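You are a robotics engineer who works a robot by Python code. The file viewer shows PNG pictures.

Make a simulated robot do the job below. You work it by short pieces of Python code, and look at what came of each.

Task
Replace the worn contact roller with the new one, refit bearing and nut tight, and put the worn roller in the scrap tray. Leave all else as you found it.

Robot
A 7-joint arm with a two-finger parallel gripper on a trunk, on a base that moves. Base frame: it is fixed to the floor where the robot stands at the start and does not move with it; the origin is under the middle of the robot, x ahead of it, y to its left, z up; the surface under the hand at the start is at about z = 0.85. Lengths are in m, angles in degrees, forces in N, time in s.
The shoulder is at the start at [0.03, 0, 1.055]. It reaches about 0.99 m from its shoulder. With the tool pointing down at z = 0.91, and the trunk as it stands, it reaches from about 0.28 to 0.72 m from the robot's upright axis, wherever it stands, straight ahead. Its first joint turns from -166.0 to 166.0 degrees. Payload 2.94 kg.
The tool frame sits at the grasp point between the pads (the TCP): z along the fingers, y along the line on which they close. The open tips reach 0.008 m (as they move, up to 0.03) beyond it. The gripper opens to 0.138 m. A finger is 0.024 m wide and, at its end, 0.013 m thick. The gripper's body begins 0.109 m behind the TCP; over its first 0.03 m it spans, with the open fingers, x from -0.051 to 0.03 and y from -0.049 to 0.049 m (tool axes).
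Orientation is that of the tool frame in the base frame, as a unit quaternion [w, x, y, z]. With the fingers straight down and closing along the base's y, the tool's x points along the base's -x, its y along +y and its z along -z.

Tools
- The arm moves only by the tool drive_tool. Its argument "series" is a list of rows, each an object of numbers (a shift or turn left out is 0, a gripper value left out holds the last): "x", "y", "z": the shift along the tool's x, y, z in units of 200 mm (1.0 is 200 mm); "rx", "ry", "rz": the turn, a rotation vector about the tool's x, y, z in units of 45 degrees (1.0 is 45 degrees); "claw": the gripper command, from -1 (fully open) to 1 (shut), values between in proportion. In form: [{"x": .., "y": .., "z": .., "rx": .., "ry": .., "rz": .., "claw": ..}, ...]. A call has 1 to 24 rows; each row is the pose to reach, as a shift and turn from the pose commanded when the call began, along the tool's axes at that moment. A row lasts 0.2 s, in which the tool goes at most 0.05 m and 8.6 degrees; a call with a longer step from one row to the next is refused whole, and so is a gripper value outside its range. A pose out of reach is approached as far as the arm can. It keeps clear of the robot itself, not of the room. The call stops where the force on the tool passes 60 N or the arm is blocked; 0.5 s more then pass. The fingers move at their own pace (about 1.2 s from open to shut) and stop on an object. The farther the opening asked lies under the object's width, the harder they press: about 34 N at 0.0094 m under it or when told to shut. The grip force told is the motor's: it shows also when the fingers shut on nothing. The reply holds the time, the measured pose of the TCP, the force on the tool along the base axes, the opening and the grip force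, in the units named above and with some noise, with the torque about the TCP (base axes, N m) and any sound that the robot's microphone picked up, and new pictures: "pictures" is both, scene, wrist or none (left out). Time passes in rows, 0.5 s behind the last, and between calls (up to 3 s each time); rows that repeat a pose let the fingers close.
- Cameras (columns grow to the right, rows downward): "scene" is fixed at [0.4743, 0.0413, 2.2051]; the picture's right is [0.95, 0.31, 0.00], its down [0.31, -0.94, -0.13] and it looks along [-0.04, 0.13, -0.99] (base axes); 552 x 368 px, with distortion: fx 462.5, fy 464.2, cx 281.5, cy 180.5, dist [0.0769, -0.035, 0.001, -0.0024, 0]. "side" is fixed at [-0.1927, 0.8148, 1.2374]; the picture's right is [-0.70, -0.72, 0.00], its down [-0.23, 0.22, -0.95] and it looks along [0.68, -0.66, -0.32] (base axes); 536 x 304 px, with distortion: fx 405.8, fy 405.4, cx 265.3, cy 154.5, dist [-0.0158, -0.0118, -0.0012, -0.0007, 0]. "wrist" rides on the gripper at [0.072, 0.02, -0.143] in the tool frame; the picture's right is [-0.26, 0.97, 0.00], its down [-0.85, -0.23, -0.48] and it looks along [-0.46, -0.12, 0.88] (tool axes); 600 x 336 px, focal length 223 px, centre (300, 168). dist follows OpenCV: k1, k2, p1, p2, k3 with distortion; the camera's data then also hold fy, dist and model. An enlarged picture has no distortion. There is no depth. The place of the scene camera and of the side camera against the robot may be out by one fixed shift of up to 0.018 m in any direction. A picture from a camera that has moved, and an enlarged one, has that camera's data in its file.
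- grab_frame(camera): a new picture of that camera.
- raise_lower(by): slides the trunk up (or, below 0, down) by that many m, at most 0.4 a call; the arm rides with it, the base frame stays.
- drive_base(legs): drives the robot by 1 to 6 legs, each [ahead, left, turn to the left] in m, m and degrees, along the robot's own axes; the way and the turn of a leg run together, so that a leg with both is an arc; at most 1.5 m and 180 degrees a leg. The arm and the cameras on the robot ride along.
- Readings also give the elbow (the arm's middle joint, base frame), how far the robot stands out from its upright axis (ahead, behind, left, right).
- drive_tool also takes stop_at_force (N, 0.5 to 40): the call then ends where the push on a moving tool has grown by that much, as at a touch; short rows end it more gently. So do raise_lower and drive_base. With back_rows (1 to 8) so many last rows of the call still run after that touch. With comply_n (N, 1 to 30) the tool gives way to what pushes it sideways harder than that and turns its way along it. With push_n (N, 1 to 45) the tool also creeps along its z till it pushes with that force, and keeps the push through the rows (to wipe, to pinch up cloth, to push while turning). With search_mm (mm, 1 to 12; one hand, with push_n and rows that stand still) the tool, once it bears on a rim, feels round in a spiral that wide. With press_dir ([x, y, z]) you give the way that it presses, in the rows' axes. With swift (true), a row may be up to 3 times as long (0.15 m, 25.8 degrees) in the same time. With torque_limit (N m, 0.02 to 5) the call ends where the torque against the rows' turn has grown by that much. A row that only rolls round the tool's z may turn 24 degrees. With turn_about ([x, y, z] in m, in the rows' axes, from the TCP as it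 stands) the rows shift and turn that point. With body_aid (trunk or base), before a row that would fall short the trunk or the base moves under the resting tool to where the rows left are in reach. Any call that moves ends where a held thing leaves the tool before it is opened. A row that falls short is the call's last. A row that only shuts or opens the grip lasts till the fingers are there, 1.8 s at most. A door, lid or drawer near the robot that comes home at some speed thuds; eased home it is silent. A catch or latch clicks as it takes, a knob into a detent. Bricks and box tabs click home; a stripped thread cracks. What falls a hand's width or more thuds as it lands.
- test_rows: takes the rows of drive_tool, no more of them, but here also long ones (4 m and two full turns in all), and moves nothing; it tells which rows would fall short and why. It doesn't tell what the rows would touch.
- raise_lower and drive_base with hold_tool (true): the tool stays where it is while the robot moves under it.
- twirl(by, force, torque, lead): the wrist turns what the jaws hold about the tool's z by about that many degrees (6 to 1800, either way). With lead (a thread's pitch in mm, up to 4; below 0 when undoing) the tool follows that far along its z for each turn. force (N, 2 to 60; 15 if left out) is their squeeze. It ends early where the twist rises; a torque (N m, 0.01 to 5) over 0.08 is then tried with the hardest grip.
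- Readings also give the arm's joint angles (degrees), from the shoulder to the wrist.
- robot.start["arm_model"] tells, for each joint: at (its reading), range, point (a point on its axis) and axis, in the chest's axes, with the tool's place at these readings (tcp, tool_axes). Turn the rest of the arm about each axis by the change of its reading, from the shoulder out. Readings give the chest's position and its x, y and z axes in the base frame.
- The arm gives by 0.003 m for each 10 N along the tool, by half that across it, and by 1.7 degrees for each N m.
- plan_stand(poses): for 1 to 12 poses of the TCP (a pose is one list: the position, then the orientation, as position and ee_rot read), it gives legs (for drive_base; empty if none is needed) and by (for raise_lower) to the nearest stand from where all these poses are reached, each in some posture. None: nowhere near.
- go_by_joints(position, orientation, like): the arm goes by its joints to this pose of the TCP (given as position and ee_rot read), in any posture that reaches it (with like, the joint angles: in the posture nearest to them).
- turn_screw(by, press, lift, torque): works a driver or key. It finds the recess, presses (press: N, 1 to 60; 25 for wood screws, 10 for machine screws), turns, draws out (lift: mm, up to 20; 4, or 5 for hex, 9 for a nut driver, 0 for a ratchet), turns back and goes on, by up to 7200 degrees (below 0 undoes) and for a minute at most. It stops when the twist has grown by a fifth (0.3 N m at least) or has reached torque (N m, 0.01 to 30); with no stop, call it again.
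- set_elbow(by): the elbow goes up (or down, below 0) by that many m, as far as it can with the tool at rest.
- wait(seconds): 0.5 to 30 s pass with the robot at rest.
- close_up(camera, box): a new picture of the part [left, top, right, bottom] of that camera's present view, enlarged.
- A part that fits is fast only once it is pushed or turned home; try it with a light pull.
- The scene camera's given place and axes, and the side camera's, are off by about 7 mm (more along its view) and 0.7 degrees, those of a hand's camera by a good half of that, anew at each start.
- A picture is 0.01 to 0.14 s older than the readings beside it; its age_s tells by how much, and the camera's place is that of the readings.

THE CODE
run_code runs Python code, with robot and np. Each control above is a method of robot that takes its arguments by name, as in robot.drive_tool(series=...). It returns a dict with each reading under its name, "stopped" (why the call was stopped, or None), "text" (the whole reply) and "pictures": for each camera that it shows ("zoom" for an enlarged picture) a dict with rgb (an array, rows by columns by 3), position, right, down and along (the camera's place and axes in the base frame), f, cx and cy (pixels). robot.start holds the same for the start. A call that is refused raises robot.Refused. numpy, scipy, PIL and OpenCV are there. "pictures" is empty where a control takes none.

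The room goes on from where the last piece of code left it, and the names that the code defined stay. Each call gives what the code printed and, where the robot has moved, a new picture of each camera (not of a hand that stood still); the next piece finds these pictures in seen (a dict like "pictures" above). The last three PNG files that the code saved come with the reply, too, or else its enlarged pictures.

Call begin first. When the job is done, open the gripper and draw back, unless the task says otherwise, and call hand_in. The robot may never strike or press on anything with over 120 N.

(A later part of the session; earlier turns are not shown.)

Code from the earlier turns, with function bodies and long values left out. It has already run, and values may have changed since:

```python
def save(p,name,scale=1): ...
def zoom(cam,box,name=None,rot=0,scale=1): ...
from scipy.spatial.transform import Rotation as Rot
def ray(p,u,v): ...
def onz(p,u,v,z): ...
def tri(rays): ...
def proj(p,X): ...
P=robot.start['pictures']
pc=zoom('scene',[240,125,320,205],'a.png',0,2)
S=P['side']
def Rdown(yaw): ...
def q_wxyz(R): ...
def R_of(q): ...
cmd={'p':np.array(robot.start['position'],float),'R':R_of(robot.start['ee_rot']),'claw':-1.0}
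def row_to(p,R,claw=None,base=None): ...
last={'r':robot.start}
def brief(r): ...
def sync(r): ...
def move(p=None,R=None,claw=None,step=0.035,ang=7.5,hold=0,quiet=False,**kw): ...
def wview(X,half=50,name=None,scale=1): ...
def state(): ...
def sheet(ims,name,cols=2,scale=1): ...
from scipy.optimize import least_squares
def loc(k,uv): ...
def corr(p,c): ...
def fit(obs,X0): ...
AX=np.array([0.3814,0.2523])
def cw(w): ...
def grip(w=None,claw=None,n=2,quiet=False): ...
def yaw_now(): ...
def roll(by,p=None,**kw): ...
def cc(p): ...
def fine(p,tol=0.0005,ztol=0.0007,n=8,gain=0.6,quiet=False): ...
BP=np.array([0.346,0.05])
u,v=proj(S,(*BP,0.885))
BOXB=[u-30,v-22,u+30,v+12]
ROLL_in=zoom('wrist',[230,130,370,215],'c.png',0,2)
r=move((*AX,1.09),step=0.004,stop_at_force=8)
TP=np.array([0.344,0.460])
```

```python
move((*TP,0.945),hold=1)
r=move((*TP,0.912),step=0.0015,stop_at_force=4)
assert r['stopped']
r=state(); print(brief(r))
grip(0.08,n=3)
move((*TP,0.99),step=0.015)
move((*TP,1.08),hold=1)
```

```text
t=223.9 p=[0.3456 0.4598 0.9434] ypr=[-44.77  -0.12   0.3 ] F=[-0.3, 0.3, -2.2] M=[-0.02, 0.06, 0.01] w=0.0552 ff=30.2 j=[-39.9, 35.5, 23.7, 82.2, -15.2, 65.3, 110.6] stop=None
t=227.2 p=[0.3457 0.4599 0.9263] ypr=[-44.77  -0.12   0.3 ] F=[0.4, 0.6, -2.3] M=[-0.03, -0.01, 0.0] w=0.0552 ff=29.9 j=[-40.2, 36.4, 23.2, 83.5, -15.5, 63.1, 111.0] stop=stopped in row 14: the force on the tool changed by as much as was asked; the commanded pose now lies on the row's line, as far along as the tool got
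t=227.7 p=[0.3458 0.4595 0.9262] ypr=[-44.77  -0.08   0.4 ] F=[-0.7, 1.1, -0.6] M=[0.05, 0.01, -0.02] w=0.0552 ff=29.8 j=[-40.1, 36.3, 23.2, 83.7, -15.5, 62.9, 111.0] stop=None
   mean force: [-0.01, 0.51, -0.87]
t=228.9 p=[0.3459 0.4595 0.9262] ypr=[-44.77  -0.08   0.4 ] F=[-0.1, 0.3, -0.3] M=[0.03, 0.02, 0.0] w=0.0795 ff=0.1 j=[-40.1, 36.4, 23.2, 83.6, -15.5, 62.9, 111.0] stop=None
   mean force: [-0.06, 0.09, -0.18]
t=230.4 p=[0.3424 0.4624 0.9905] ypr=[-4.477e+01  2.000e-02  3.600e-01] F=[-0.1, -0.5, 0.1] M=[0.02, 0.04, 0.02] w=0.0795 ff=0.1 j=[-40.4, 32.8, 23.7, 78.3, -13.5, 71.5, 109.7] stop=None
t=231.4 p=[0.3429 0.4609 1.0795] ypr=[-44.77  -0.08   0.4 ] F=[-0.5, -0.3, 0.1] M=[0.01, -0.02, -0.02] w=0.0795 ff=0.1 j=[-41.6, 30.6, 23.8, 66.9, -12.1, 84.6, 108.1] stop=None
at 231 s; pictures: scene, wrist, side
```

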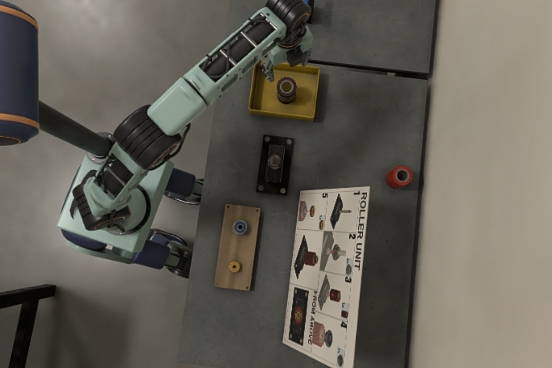

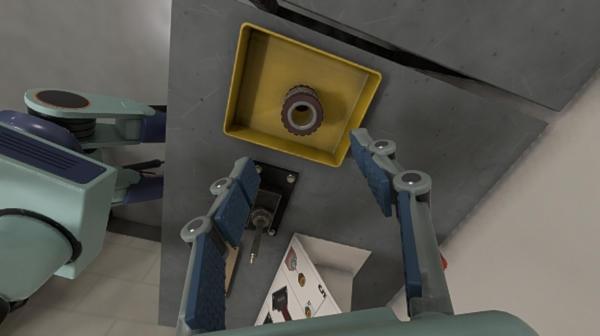

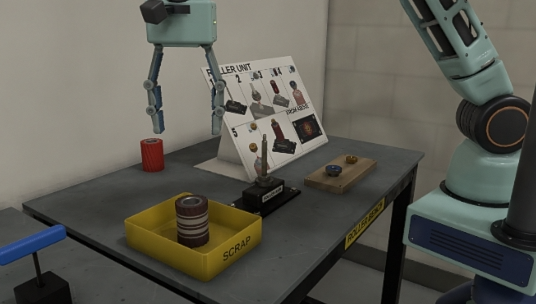

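```python
def Rlean(phi,th): return Rot.from_euler('z',phi,degrees=True)*Rot.from_euler('y',-th,degrees=True)*Rdown(0)
RL=Rlean(-12,32); aL=RL.apply([0,0,1])
NR=np.array([0.734,0.325,0.905])
pre=NR-0.11*aL
print(pre, robot.test_rows(series=[row_to((0.52,0.38,1.06),RL),row_to(pre,RL),row_to(NR,RL),row_to(NR+[0,0,0.03],RL),row_to((0.53,0.345,0.935),RL),row_to((0.53,0.345,0.9),RL)])['text'])
move((0.48,0.37,1.06),Rdown(-12),hold=2)
zA,pA=wview((0.734,0.325,0.91),45)
move((0.56,0.37,1.05),RL,hold=2)
zB_,pB=wview((0.734,0.325,0.91),45)
sheet([zA['rgb'],zB_['rgb']],'a.png',cols=1,scale=2)
```

```text
[0.67698268 0.33711941 0.99828529] every row is in reach
t=232.9 p=[0.4781 0.3701 1.0588] ypr=[-12.17   0.25   0.2 ] F=[-0.3, 0.1, -0.7] M=[-0.02, 0.01, 0.0] w=0.0795 ff=0.0 j=[-23.9, 36.4, 28.4, 62.1, -16.2, 85.2, 60.9] stop=None
   mean force: [0.75, -0.85, 0.21]
t=234.5 p=[0.5579 0.3694 1.0505] ypr=[-11.78 -32.03  -0.56] F=[-1.0, -0.2, 0.0] M=[0.02, 0.02, -0.02] w=0.0795 ff=0.1 j=[-34.9, 31.5, 17.2, 75.9, -41.8, 63.3, 76.4] stop=None
   mean force: [0.44, -0.18, -0.29]
at 234 s; pictures: scene, wrist, side, a.png
```

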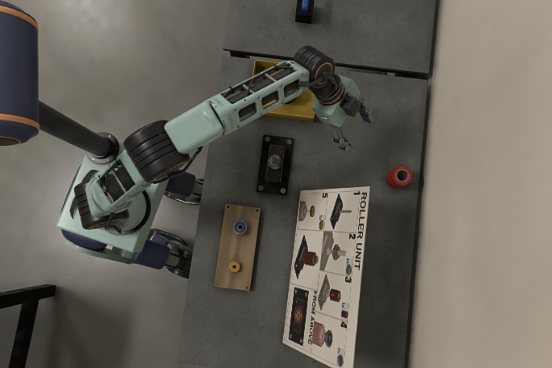

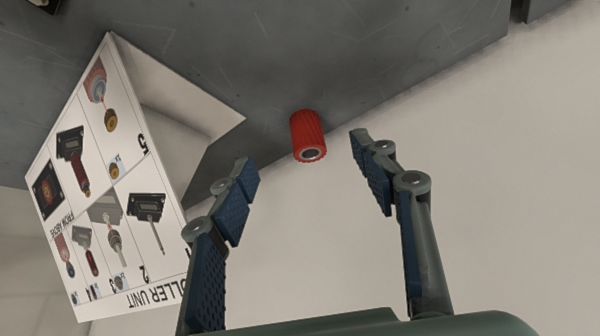

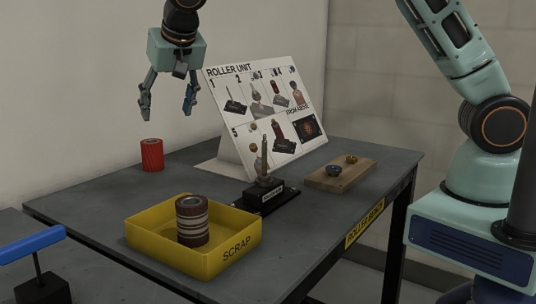

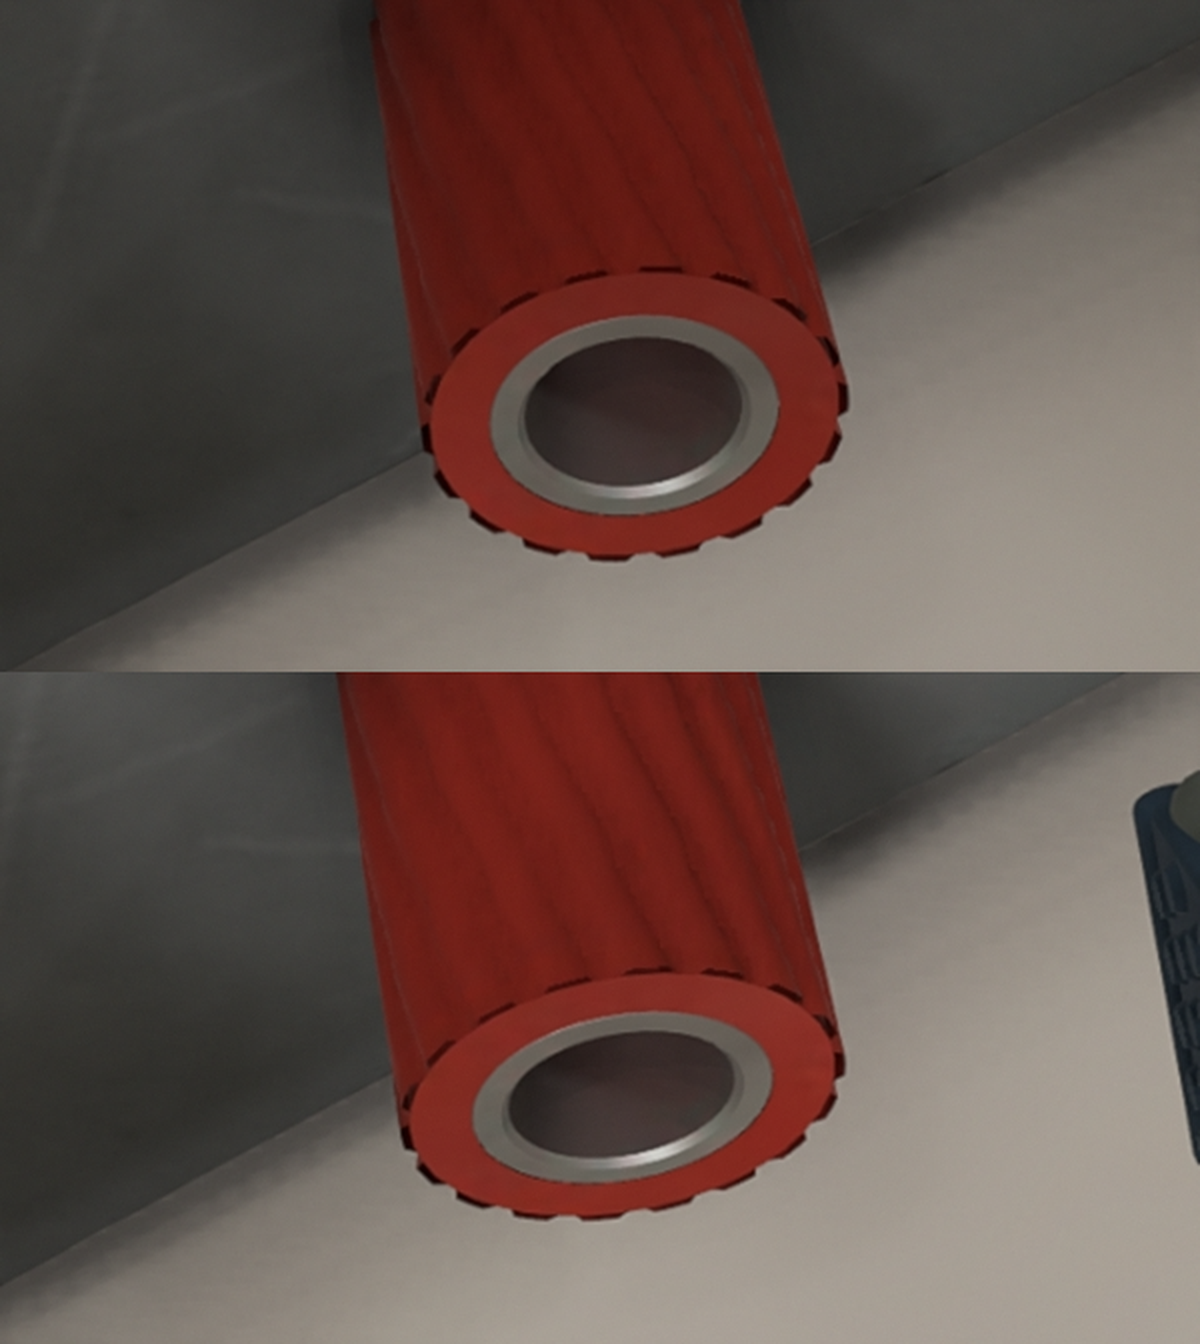

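```python
ra=ray(cc(zA),635/2,415/2); rb=ray(cc(zB_),623/2,(1098-672)/2)
print(tri([ra,rb]),onz(cc(zA),635/2,415/2,0.933),onz(cc(zB_),623/2,213,0.933))
X0=onz(cc(zB_),623/2,213,0.933)
NR=np.array([X0[0],X0[1],0.907])
move(NR-0.09*aL,RL,claw=cw(0.09),hold=2)
zC,pC=wview((*NR[:2],0.933),50,'a.png',2)
```

```text
(array([0.734945  , 0.32394639, 0.92229208]), [0.0013, 0.0013]) [0.72342439 0.32800759 0.933     ] [0.71797017 0.32795965 0.933     ]
t=235.9 p=[0.6719 0.3364 0.9837] ypr=[-11.78 -32.03  -0.56] F=[0.1, -0.8, 0.3] M=[-0.01, 0.0, 0.02] w=0.0896 ff=0.0 j=[-28.7, 45.5, 14.6, 62.7, -41.8, 57.5, 67.6] stop=None
   mean force: [1.08, -0.38, -0.04]
at 236 s; pictures: scene, wrist, side, a.png
```

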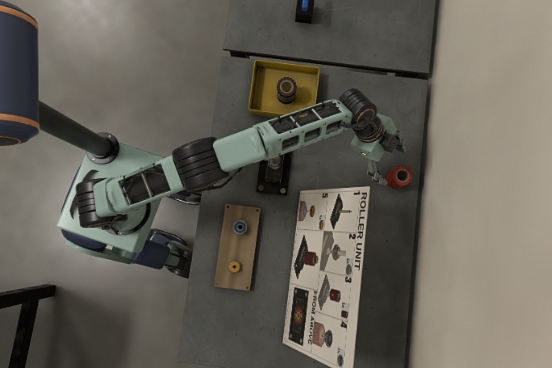

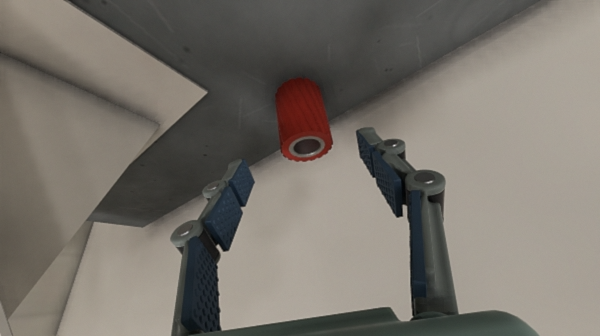

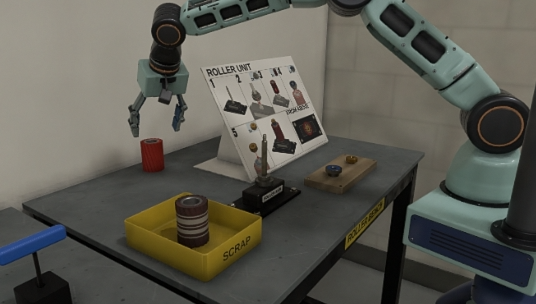

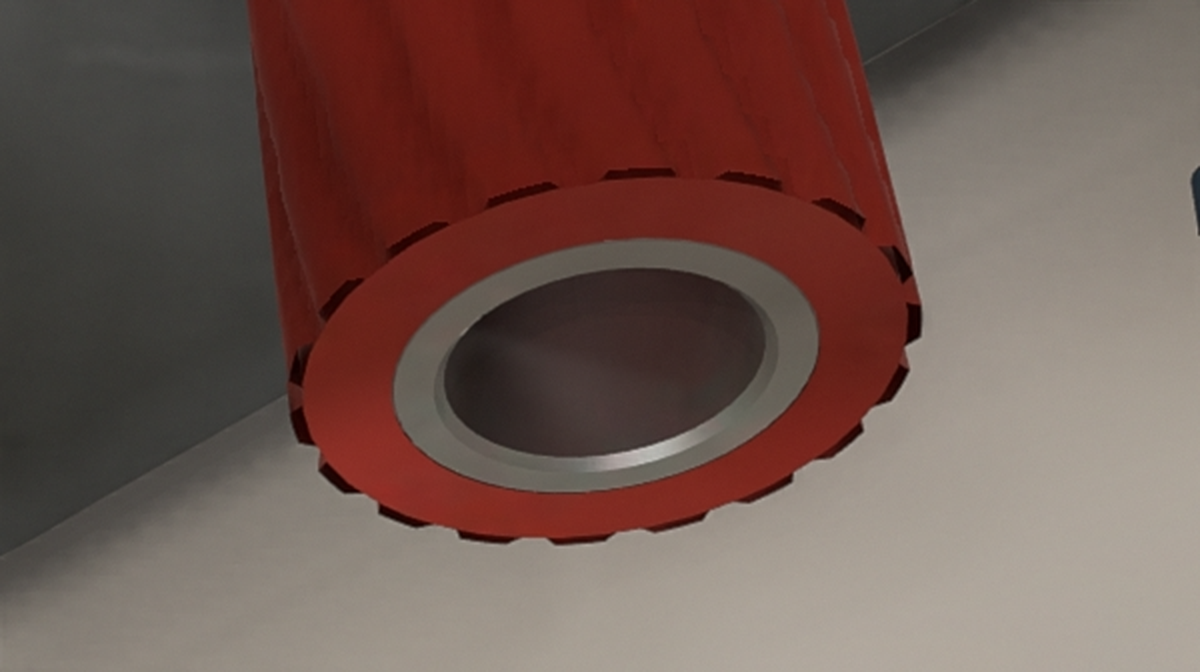

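```python
rc=ray(cc(zC),607/2,368/2)
print(tri([ra,rb,rc]),tri([rb,rc]),onz(cc(zC),607/2,368/2,0.933))
zs_=zoom('scene',[370,150,430,200])
print('scene roller',onz(zs_,588/2,380/2,0.933),'scene nut',onz(pc,498/2,283/2,1.009))
print('side', tri([rc,ray(P['side'],151.3,141.2)]), tri([rc,ray(zs_,294,190)]))
# ring size check: fit circle r=0.019 of the metal ring
def fitcirc(p,pts,rad,X0,freez=True):
    def res(x):
        z=x[2] if freez else X0[2]
        return [np.linalg.norm(onz(p,u,v,z)[:2]-x[:2])-rad for u,v in pts]+[0 if freez else x[2]-X0[2]]
    s=least_squares(res,np.array(X0,float),x_scale=0.001); return s.x.round(4),np.round(s.fun*1000,2)
ptsO=np.array([(405,335),(829,335),(618,153),(470,206),(770,206),(470,470),(770,468)])/2
for z in [0.984,0.980]:
    q=np.array([onz(cc(ROLL_in),u,v,z)[:2] for u,v in ptsO]); print(z,np.linalg.norm(q-AX,axis=1).round(4))
pts=np.array([(394,392),(820,340),(645,238),(560,492),(450,295),(770,265),(440,465),(740,440)])/2
print(fitcirc(cc(zC),pts,0.019,(0.725,0.325,0.93)))
```

```text
(array([0.73073478, 0.32416186, 0.92480281]), [0.0023, 0.0004, 0.002]) (array([0.70638581, 0.33082062, 0.94097537]), [0.0007, 0.0007]) [0.71757571 0.32646275 0.933     ]
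scene roller [0.73408434 0.32155314 0.933     ] scene nut [0.38490615 0.25005103 1.009     ]
side (array([0.71284733, 0.33330761, 0.94076642]), [0.0057, 0.0057]) (array([0.73551075, 0.32248947, 0.92114587]), [0.0019, 0.0019])
0.984 [0.0185 0.0188 0.0181 0.018  0.0185 0.0191 0.0197]
0.98 [0.019  0.0195 0.0162 0.0169 0.0175 0.0214 0.022 ]
(array([0.7245, 0.3239, 0.9283]), array([-0.3 ,  0.24, -0.14,  0.2 ,  0.13,  0.07,  0.19, -0.42,  0.  ]))
at 236 s; pictures: 222_zoom.png
```

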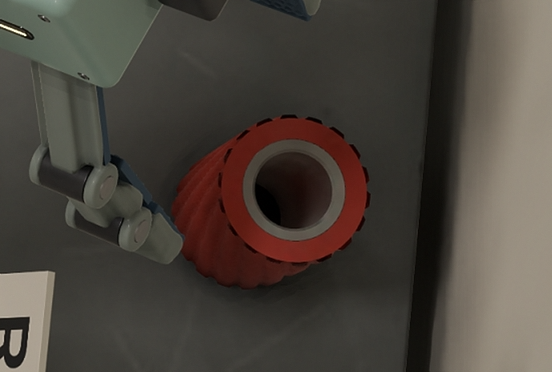

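```python
NR=np.array([0.728,0.324,0.903])-0.005*aL
move(NR-0.06*aL,RL,hold=1)
r=move(NR,RL,step=0.004,stop_at_force=4,hold=1)
zoom('side',[115,110,195,180],'a.png',0,2); zoom('scene',[370,150,430,200],'b.png',0,2); zoom('wrist',[215,90,385,200],'c.png',0,2);
```

```text
t=236.5 p=[0.6929 0.3302 0.9602] ypr=[-11.78 -32.03  -0.56] F=[-0.7, 0.4, 0.1] M=[0.01, 0.0, -0.02] w=0.0896 ff=0.1 j=[-27.8, 49.4, 14.0, 59.5, -42.0, 55.9, 66.4] stop=None
t=240.2 p=[0.724  0.3248 0.9094] ypr=[-11.78 -32.03  -0.56] F=[0.1, 0.4, 0.0] M=[0.0, -0.01, 0.01] w=0.0896 ff=0.0 j=[-26.0, 57.1, 15.2, 54.0, -44.8, 53.6, 66.2] stop=None
at 240 s; pictures: scene, wrist, side, a.png, b.png, c.png
```

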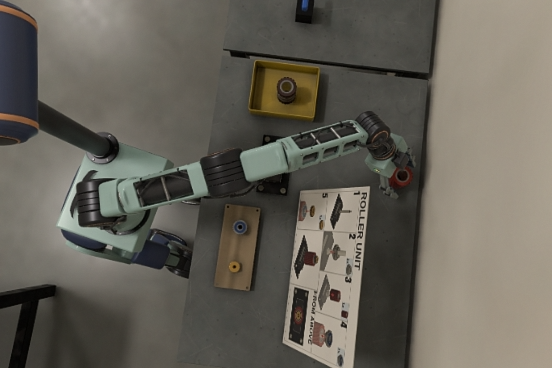

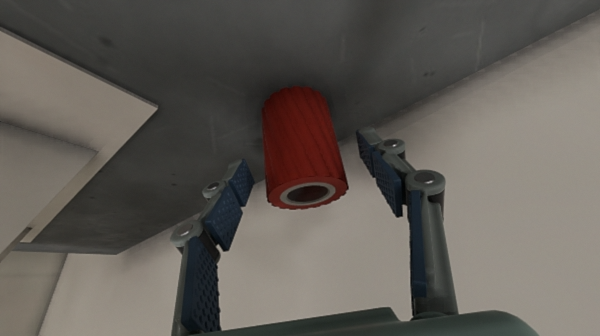

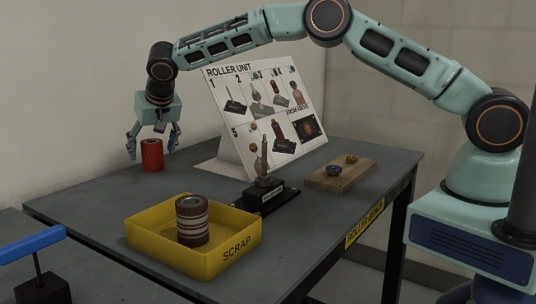

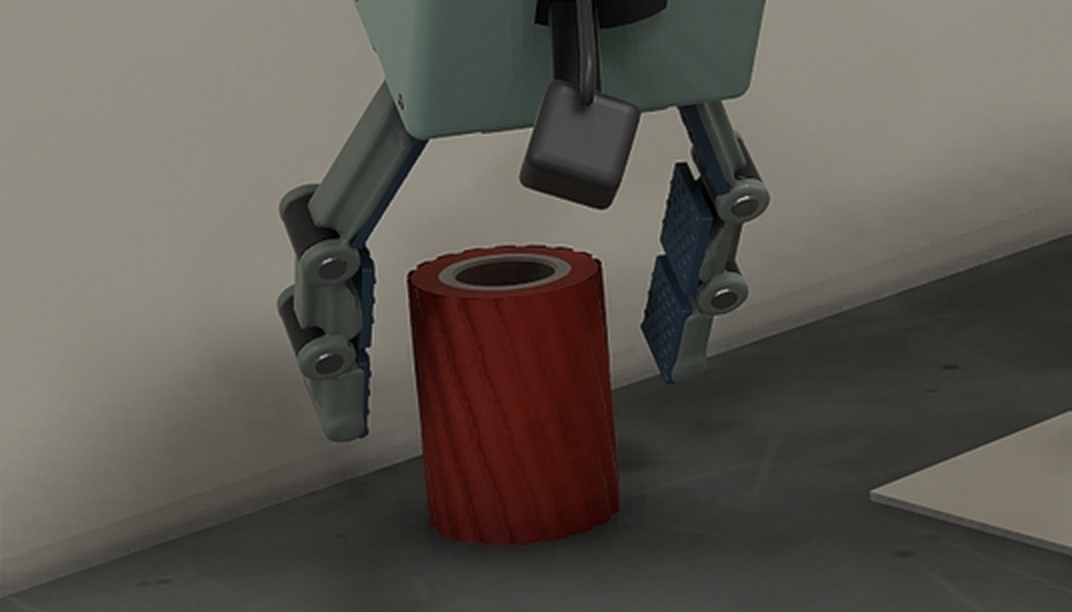

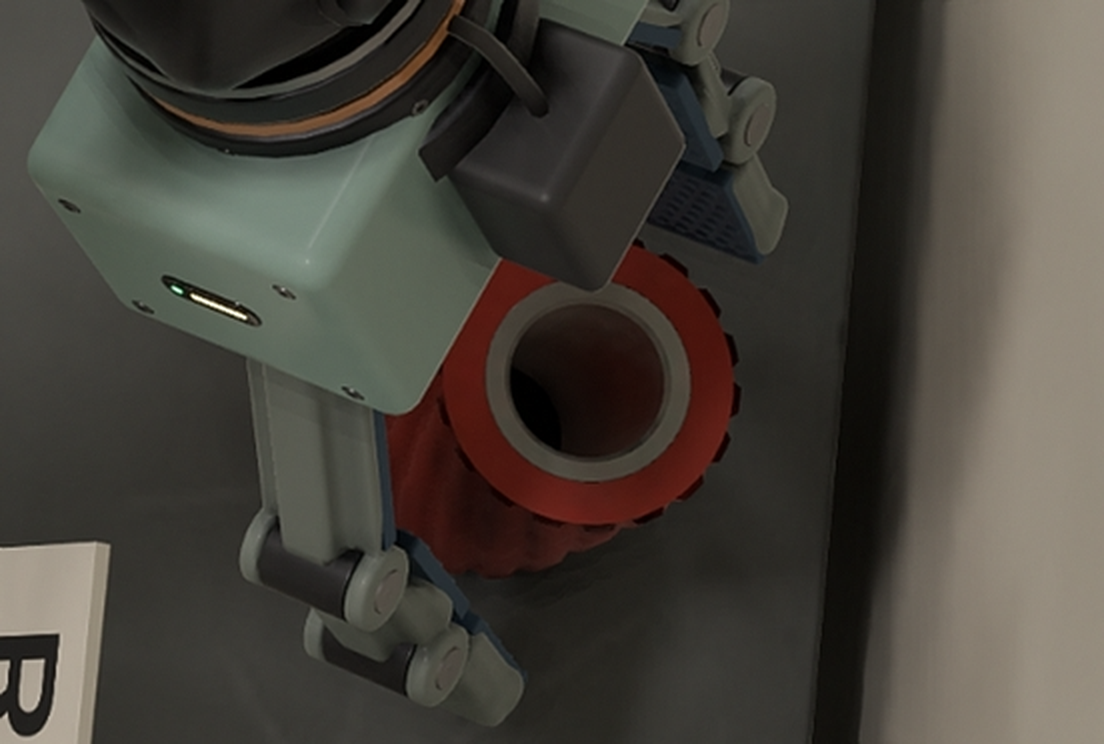

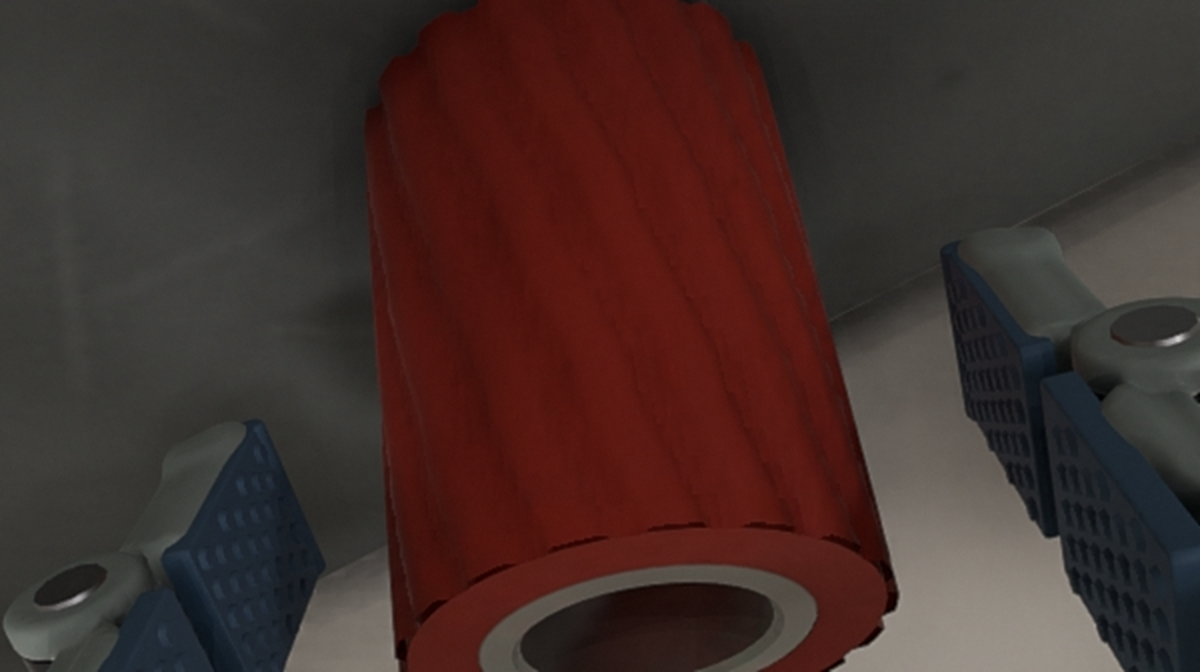

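```python
grip(0.066,n=3)
r=grip(0.044,n=4)
NRgrip=np.array(r['position'])
r=move(cmd['p']+[0,0,0.035],step=0.005,hold=1)
zoom('side',[115,100,195,180],'a.png',0,2)
move((0.68,0.345,0.945),step=0.02)
SP=np.array([0.53,0.345])
move((*SP,0.945),step=0.02,hold=1)
u,v=proj(S,(*SP,0.90)); BOXS=[u-45,v-40,u+45,v+35]
zoom('side',BOXS,'b.png',0,2);
```

```text
t=241.4 p=[0.7241 0.3249 0.9094] ypr=[-11.78 -32.03  -0.56] F=[-0.1, -0.2, 0.5] M=[0.0, 0.01, -0.02] w=0.0657 ff=0.2 j=[-26.0, 57.1, 15.2, 54.0, -44.8, 53.6, 66.2] stop=None
   mean force: [0.05, 0.1, 0.28]
t=242.8 p=[0.7233 0.3255 0.9092] ypr=[-11.78 -32.03  -0.56] F=[0.5, 0.7, 1.5] M=[0.01, -0.02, 0.02] w=0.0548 ff=33.9 j=[-26.0, 57.1, 15.3, 54.0, -44.7, 53.7, 66.2] stop=None
   mean force: [0.16, 1.23, 0.63]
t=244.7 p=[0.7261 0.3243 0.9431] ypr=[-11.78 -32.03  -0.56] F=[0.4, 0.1, -1.9] M=[0.01, 0.01, 0.01] w=0.0548 ff=33.6 j=[-25.8, 55.3, 16.0, 51.6, -43.3, 57.1, 63.3] stop=None
t=245.8 p=[0.6788 0.3448 0.9455] ypr=[-12.04 -32.03  -0.49] F=[0.1, 0.7, -2.8] M=[0.01, 0.0, -0.01] w=0.0548 ff=33.7 j=[-29.1, 49.3, 14.5, 62.6, -44.2, 54.7, 70.5] stop=None
t=247.9 p=[0.5297 0.3443 0.9488] ypr=[-11.91 -31.92  -0.54] F=[-0.7, -0.1, -1.9] M=[0.01, -0.02, 0.0] w=0.0548 ff=33.8 j=[-36.4, 31.1, 13.4, 94.0, -48.2, 48.9, 89.7] stop=None
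at 248 s; pictures: scene, wrist, side, a.png, b.png
```

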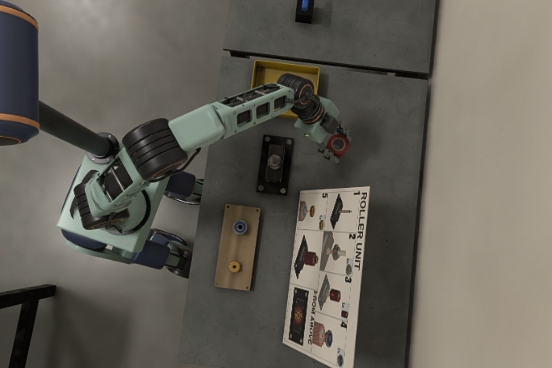

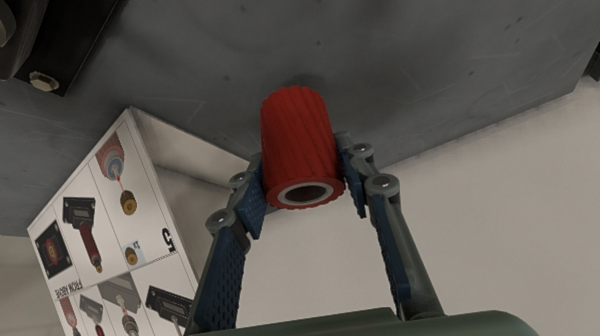

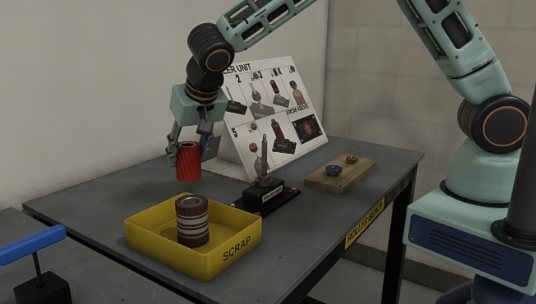

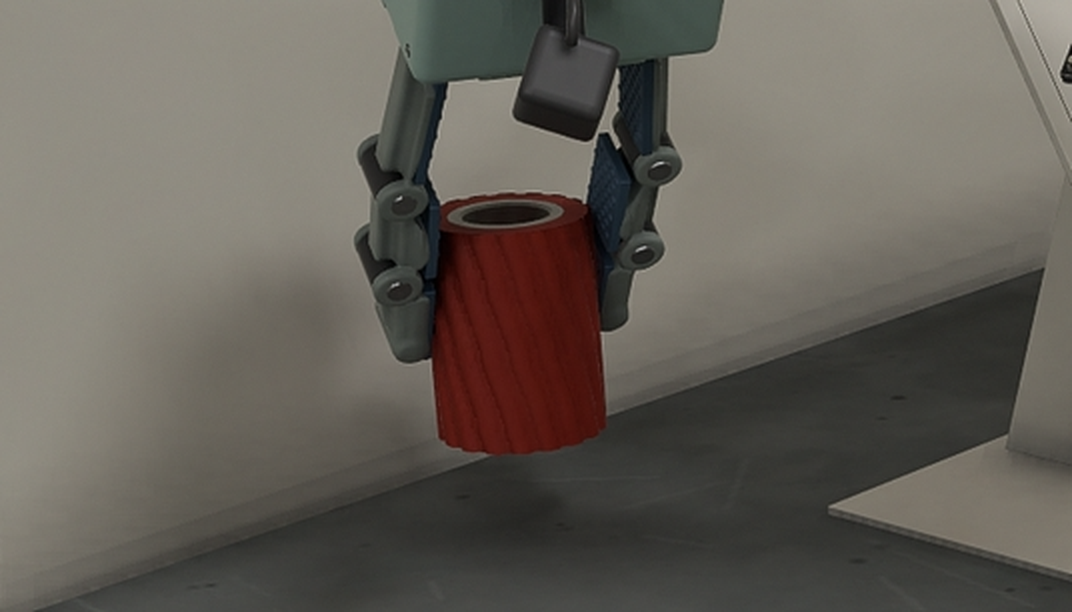

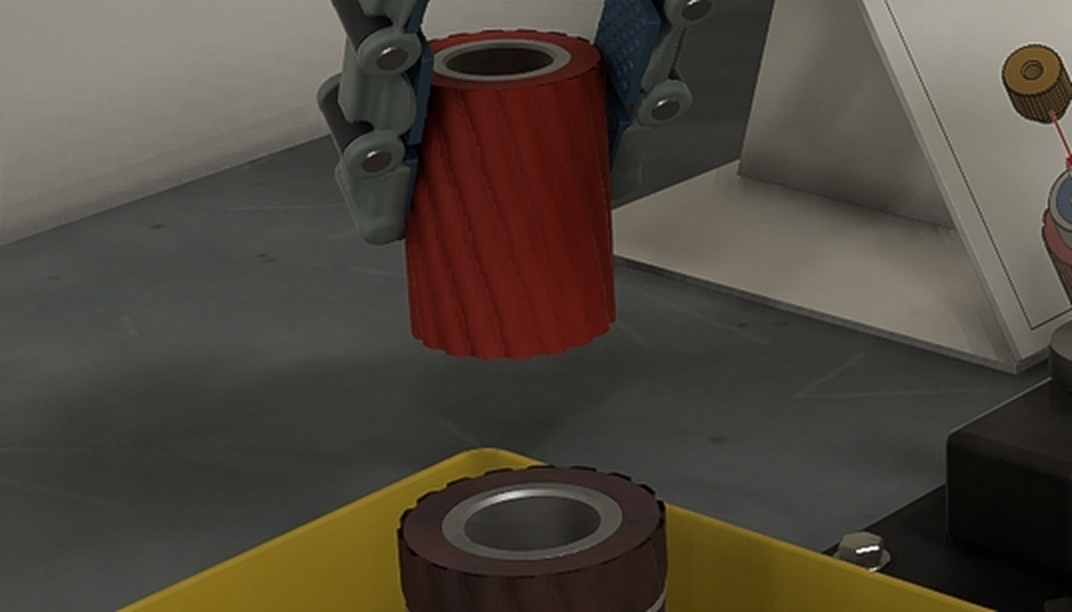

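```python
move((*SP,0.922),step=0.01,hold=1)
r=move((*SP,0.898),step=0.001,stop_at_force=4)
assert r['stopped']
r=state(); print(brief(r))
grip(0.06,n=2); grip(0.085,n=3)
move(cmd['p']-0.07*aL,step=0.015)
move((*SP,1.02),Rdown(-45),hold=2)
zD,pD=wview((SP[0]+0.003,SP[1],0.93),45,'a.png',2)
```

```text
t=248.7 p=[0.5282 0.3436 0.9245] ypr=[-11.78 -32.03  -0.56] F=[0.7, -0.3, -2.7] M=[0.03, -0.01, 0.0] w=0.0548 ff=33.9 j=[-37.4, 32.9, 12.2, 95.2, -50.1, 46.5, 92.6] stop=None
t=252.8 p=[0.5296 0.3456 0.9088] ypr=[-11.78 -31.93  -0.57] F=[-0.2, -0.7, 0.9] M=[-0.04, 0.04, -0.03] w=0.0548 ff=33.7 j=[-38.1, 34.3, 11.3, 95.7, -51.2, 45.2, 94.3] stop=stopped in row 18: the force on the tool changed by as much as was asked; the commanded pose now lies on the row's line, as far along as the tool got
t=253.4 p=[0.5296 0.3456 0.9088] ypr=[-11.78 -31.93  -0.57] F=[0.2, 0.0, 0.7] M=[-0.05, 0.05, 0.02] w=0.0548 ff=33.6 j=[-38.1, 34.3, 11.3, 95.7, -51.2, 45.2, 94.3] stop=None
   mean force: [0.28, -0.13, 0.35]
t=254.1 p=[0.5296 0.3455 0.9088] ypr=[-12.11 -31.9   -0.24] F=[0.4, -0.2, 0.4] M=[-0.01, 0.04, 0.0] w=0.0599 ff=0.1 j=[-37.8, 34.1, 11.5, 95.9, -50.9, 44.7, 94.2] stop=None
   mean force: [-0.06, 0.02, -0.21]
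t=255.3 p=[0.5296 0.3455 0.9088] ypr=[-12.11 -31.9   -0.24] F=[-0.1, -0.1, 0.3] M=[0.01, -0.02, 0.01] w=0.0854 ff=0.1 j=[-37.8, 34.1, 11.5, 95.9, -50.9, 44.7, 94.2] stop=None
   mean force: [0.14, 0.01, -0.09]
t=256.8 p=[0.4913 0.3518 0.9678] ypr=[-12.11 -31.9   -0.24] F=[-0.2, 0.5, -0.4] M=[-0.01, 0.01, -0.02] w=0.0854 ff=0.1 j=[-39.2, 26.9, 13.9, 97.3, -46.5, 50.9, 91.6] stop=None
t=258.6 p=[0.528  0.3447 1.0209] ypr=[-44.92   0.09   0.21] F=[-0.5, 0.1, 0.7] M=[0.0, 0.01, -0.01] w=0.0854 ff=0.1 j=[-25.0, 40.1, 18.5, 60.1, -12.0, 81.3, 86.2] stop=None
   mean force: [0.15, -0.01, 0.32]
at 259 s; pictures: scene, wrist, side, a.png
```

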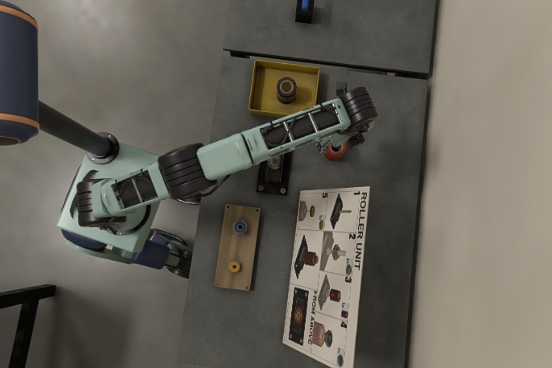

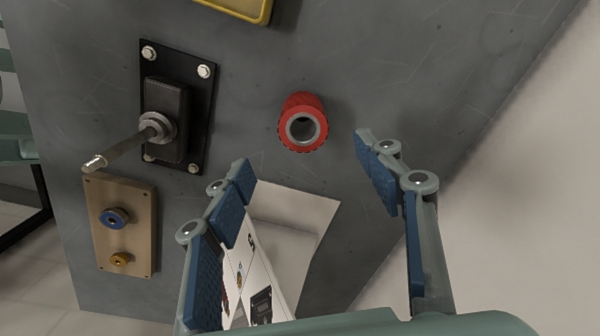

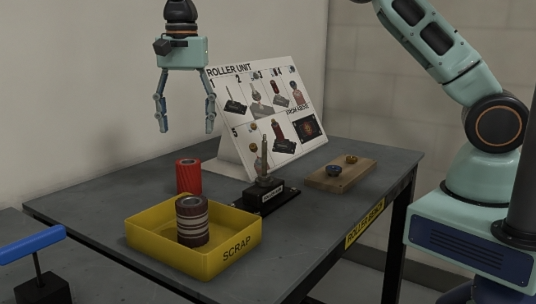

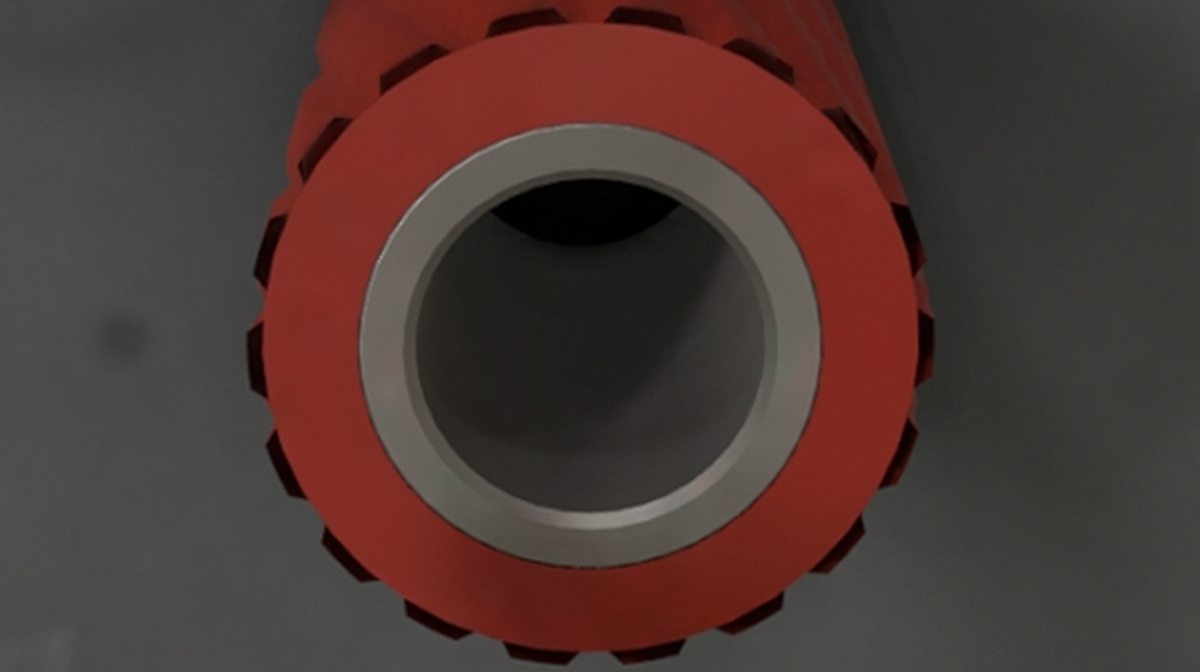

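```python
X=onz(cc(zD),591/2,346/2,0.933); print(X)
RP=X[:2].copy()
move((*RP,0.975),claw=cw(0.076),hold=2)
r=move((*RP,0.9235),step=0.004,stop_at_force=4,hold=1)
assert not r['stopped']
zE=zoom('wrist',[230,130,370,215])
sheet([ROLL_in['rgb'],zE['rgb']],'a.png',cols=1,scale=2)
```

```text
[0.52907104 0.34590528 0.933     ]
t=259.6 p=[0.5243 0.3444 0.9745] ypr=[-4.492e+01 -2.000e-02  2.600e-01] F=[-1.2, -0.3, 0.1] M=[-0.01, 0.02, 0.01] w=0.0761 ff=0.1 j=[-24.8, 40.9, 17.9, 66.4, -12.1, 74.3, 86.8] stop=None
   mean force: [0.05, 0.06, -0.78]
t=262.6 p=[0.5279 0.3448 0.9231] ypr=[-4.492e+01 -2.000e-02  2.600e-01] F=[-0.5, -0.7, 0.1] M=[0.04, -0.01, 0.0] w=0.0761 ff=0.1 j=[-24.9, 43.6, 16.9, 69.9, -12.6, 68.1, 87.1] stop=None
at 263 s; pictures: scene, wrist, side, a.png
```

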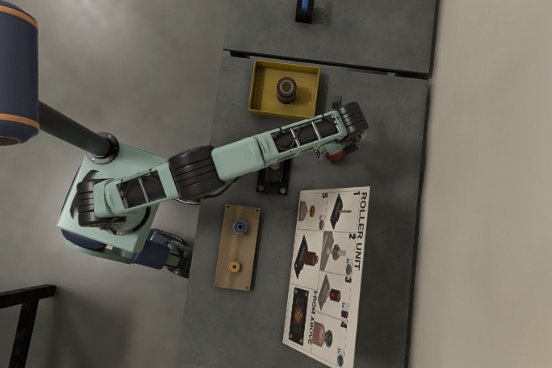

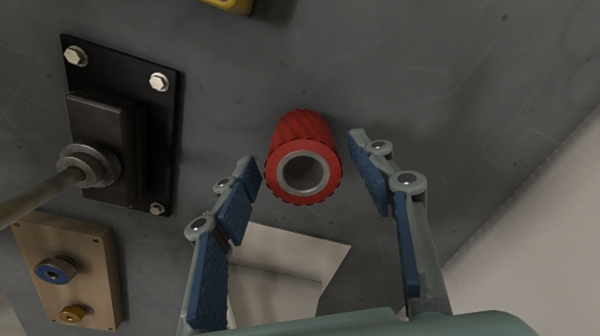

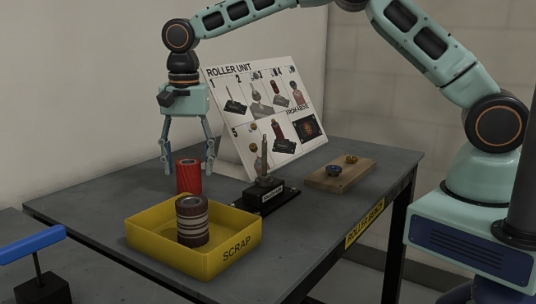

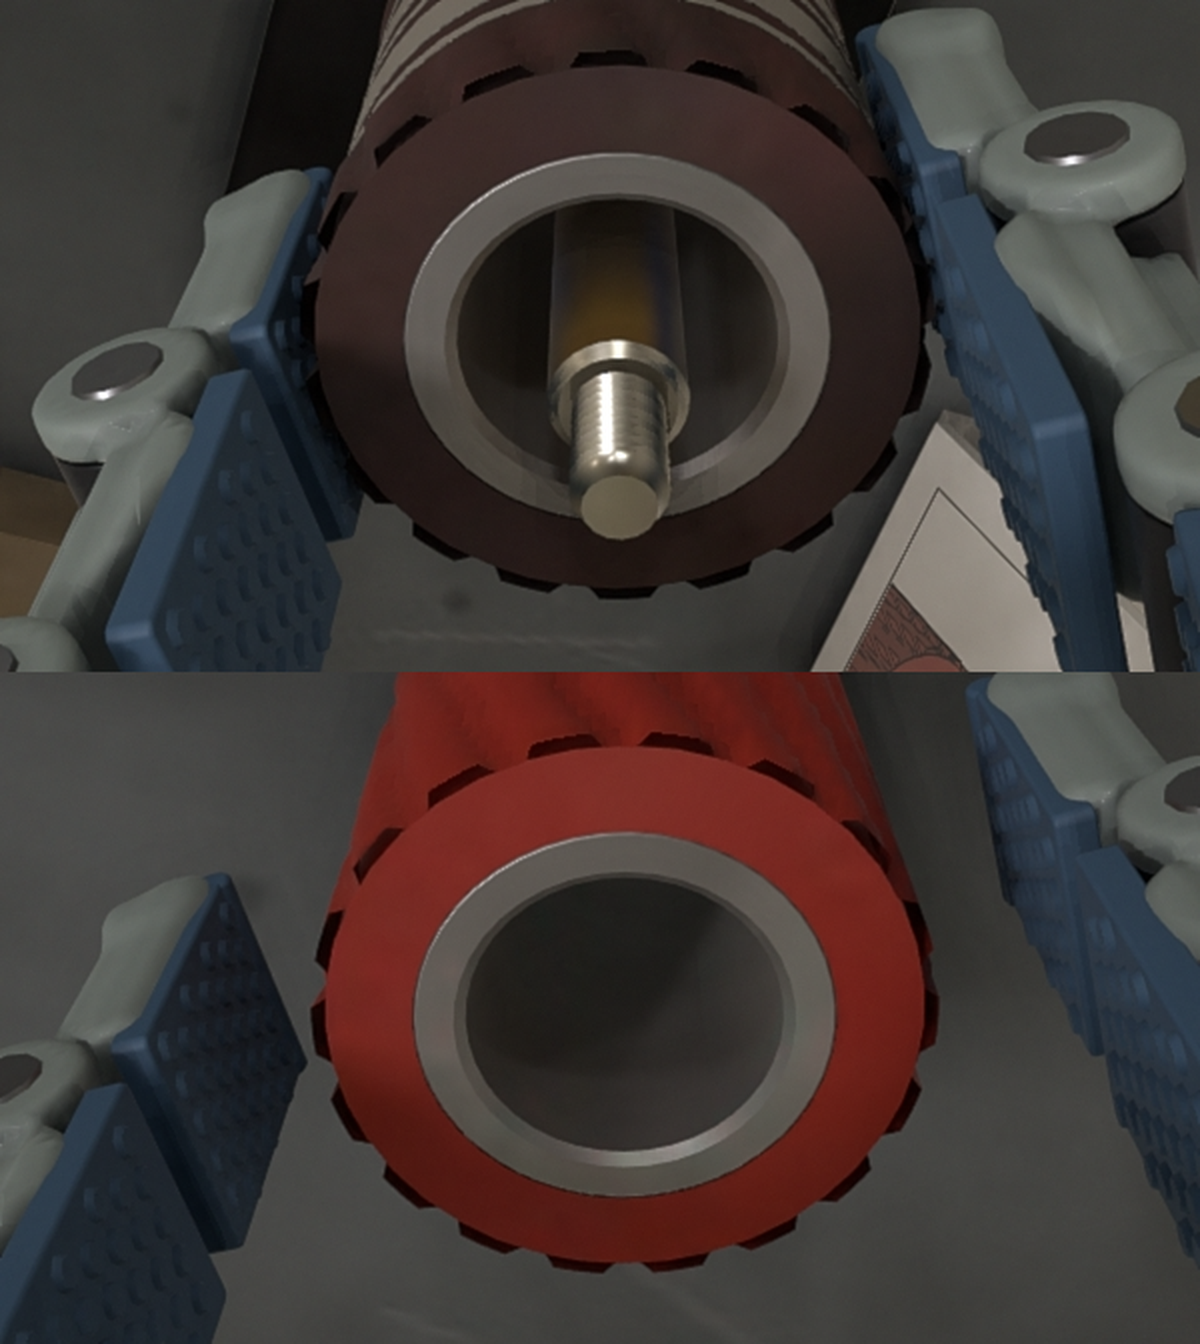

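```python
r=grip(0.045,n=5)
move(cmd['p']+[0,0,0.03],step=0.006)
move((0.49,0.33,1.05),step=0.025)
move((0.45,0.30,1.11),step=0.025)
move((*AX,1.11),step=0.025,hold=2)
zF=zoom('wrist',[230,130,370,215])
sheet([ROLL_in['rgb'],zF['rgb']],'a.png',cols=1,scale=2)
zoom('side',[214,70,314,200],'b.png',0,2);
```

```text
t=264.1 p=[0.5285 0.3453 0.9251] ypr=[-44.92   0.09   0.21] F=[-0.7, 1.2, 0.0] M=[0.03, 0.02, 0.0] w=0.0552 ff=32.0 j=[-24.9, 43.6, 17.0, 70.0, -12.5, 68.0, 87.1] stop=None
   mean force: [-0.13, 1.03, 0.27]
t=265.8 p=[0.5298 0.3449 0.9537] ypr=[-4.492e+01 -2.000e-02  2.600e-01] F=[0.3, 0.1, -2.0] M=[-0.03, 0.01, 0.0] w=0.0552 ff=31.8 j=[-25.0, 42.1, 17.0, 67.3, -11.9, 72.0, 86.5] stop=None
t=267.2 p=[0.4908 0.3284 1.0515] ypr=[-4.492e+01 -2.000e-02  2.600e-01] F=[-0.2, -0.1, -2.5] M=[-0.04, 0.02, -0.01] w=0.0552 ff=31.9 j=[-23.4, 31.8, 19.8, 69.0, -10.5, 80.7, 87.1] stop=None
t=268.4 p=[0.4506 0.2973 1.1098] ypr=[-4.492e+01 -2.000e-02  2.600e-01] F=[-0.9, 0.1, -1.6] M=[-0.01, 0.01, 0.0] w=0.0552 ff=31.9 j=[-21.2, 22.3, 20.3, 73.7, -7.6, 85.1, 85.7] stop=None
t=269.8 p=[0.3791 0.2506 1.1093] ypr=[-44.92   0.09   0.21] F=[1.4, 0.6, -2.4] M=[-0.02, 0.0, 0.02] w=0.0552 ff=31.9 j=[-17.6, 7.5, 20.2, 93.0, -2.6, 79.8, 83.1] stop=None
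   mean force: [-0.36, -0.26, -2.27]
at 270 s; pictures: scene, wrist, side, a.png, b.png
```

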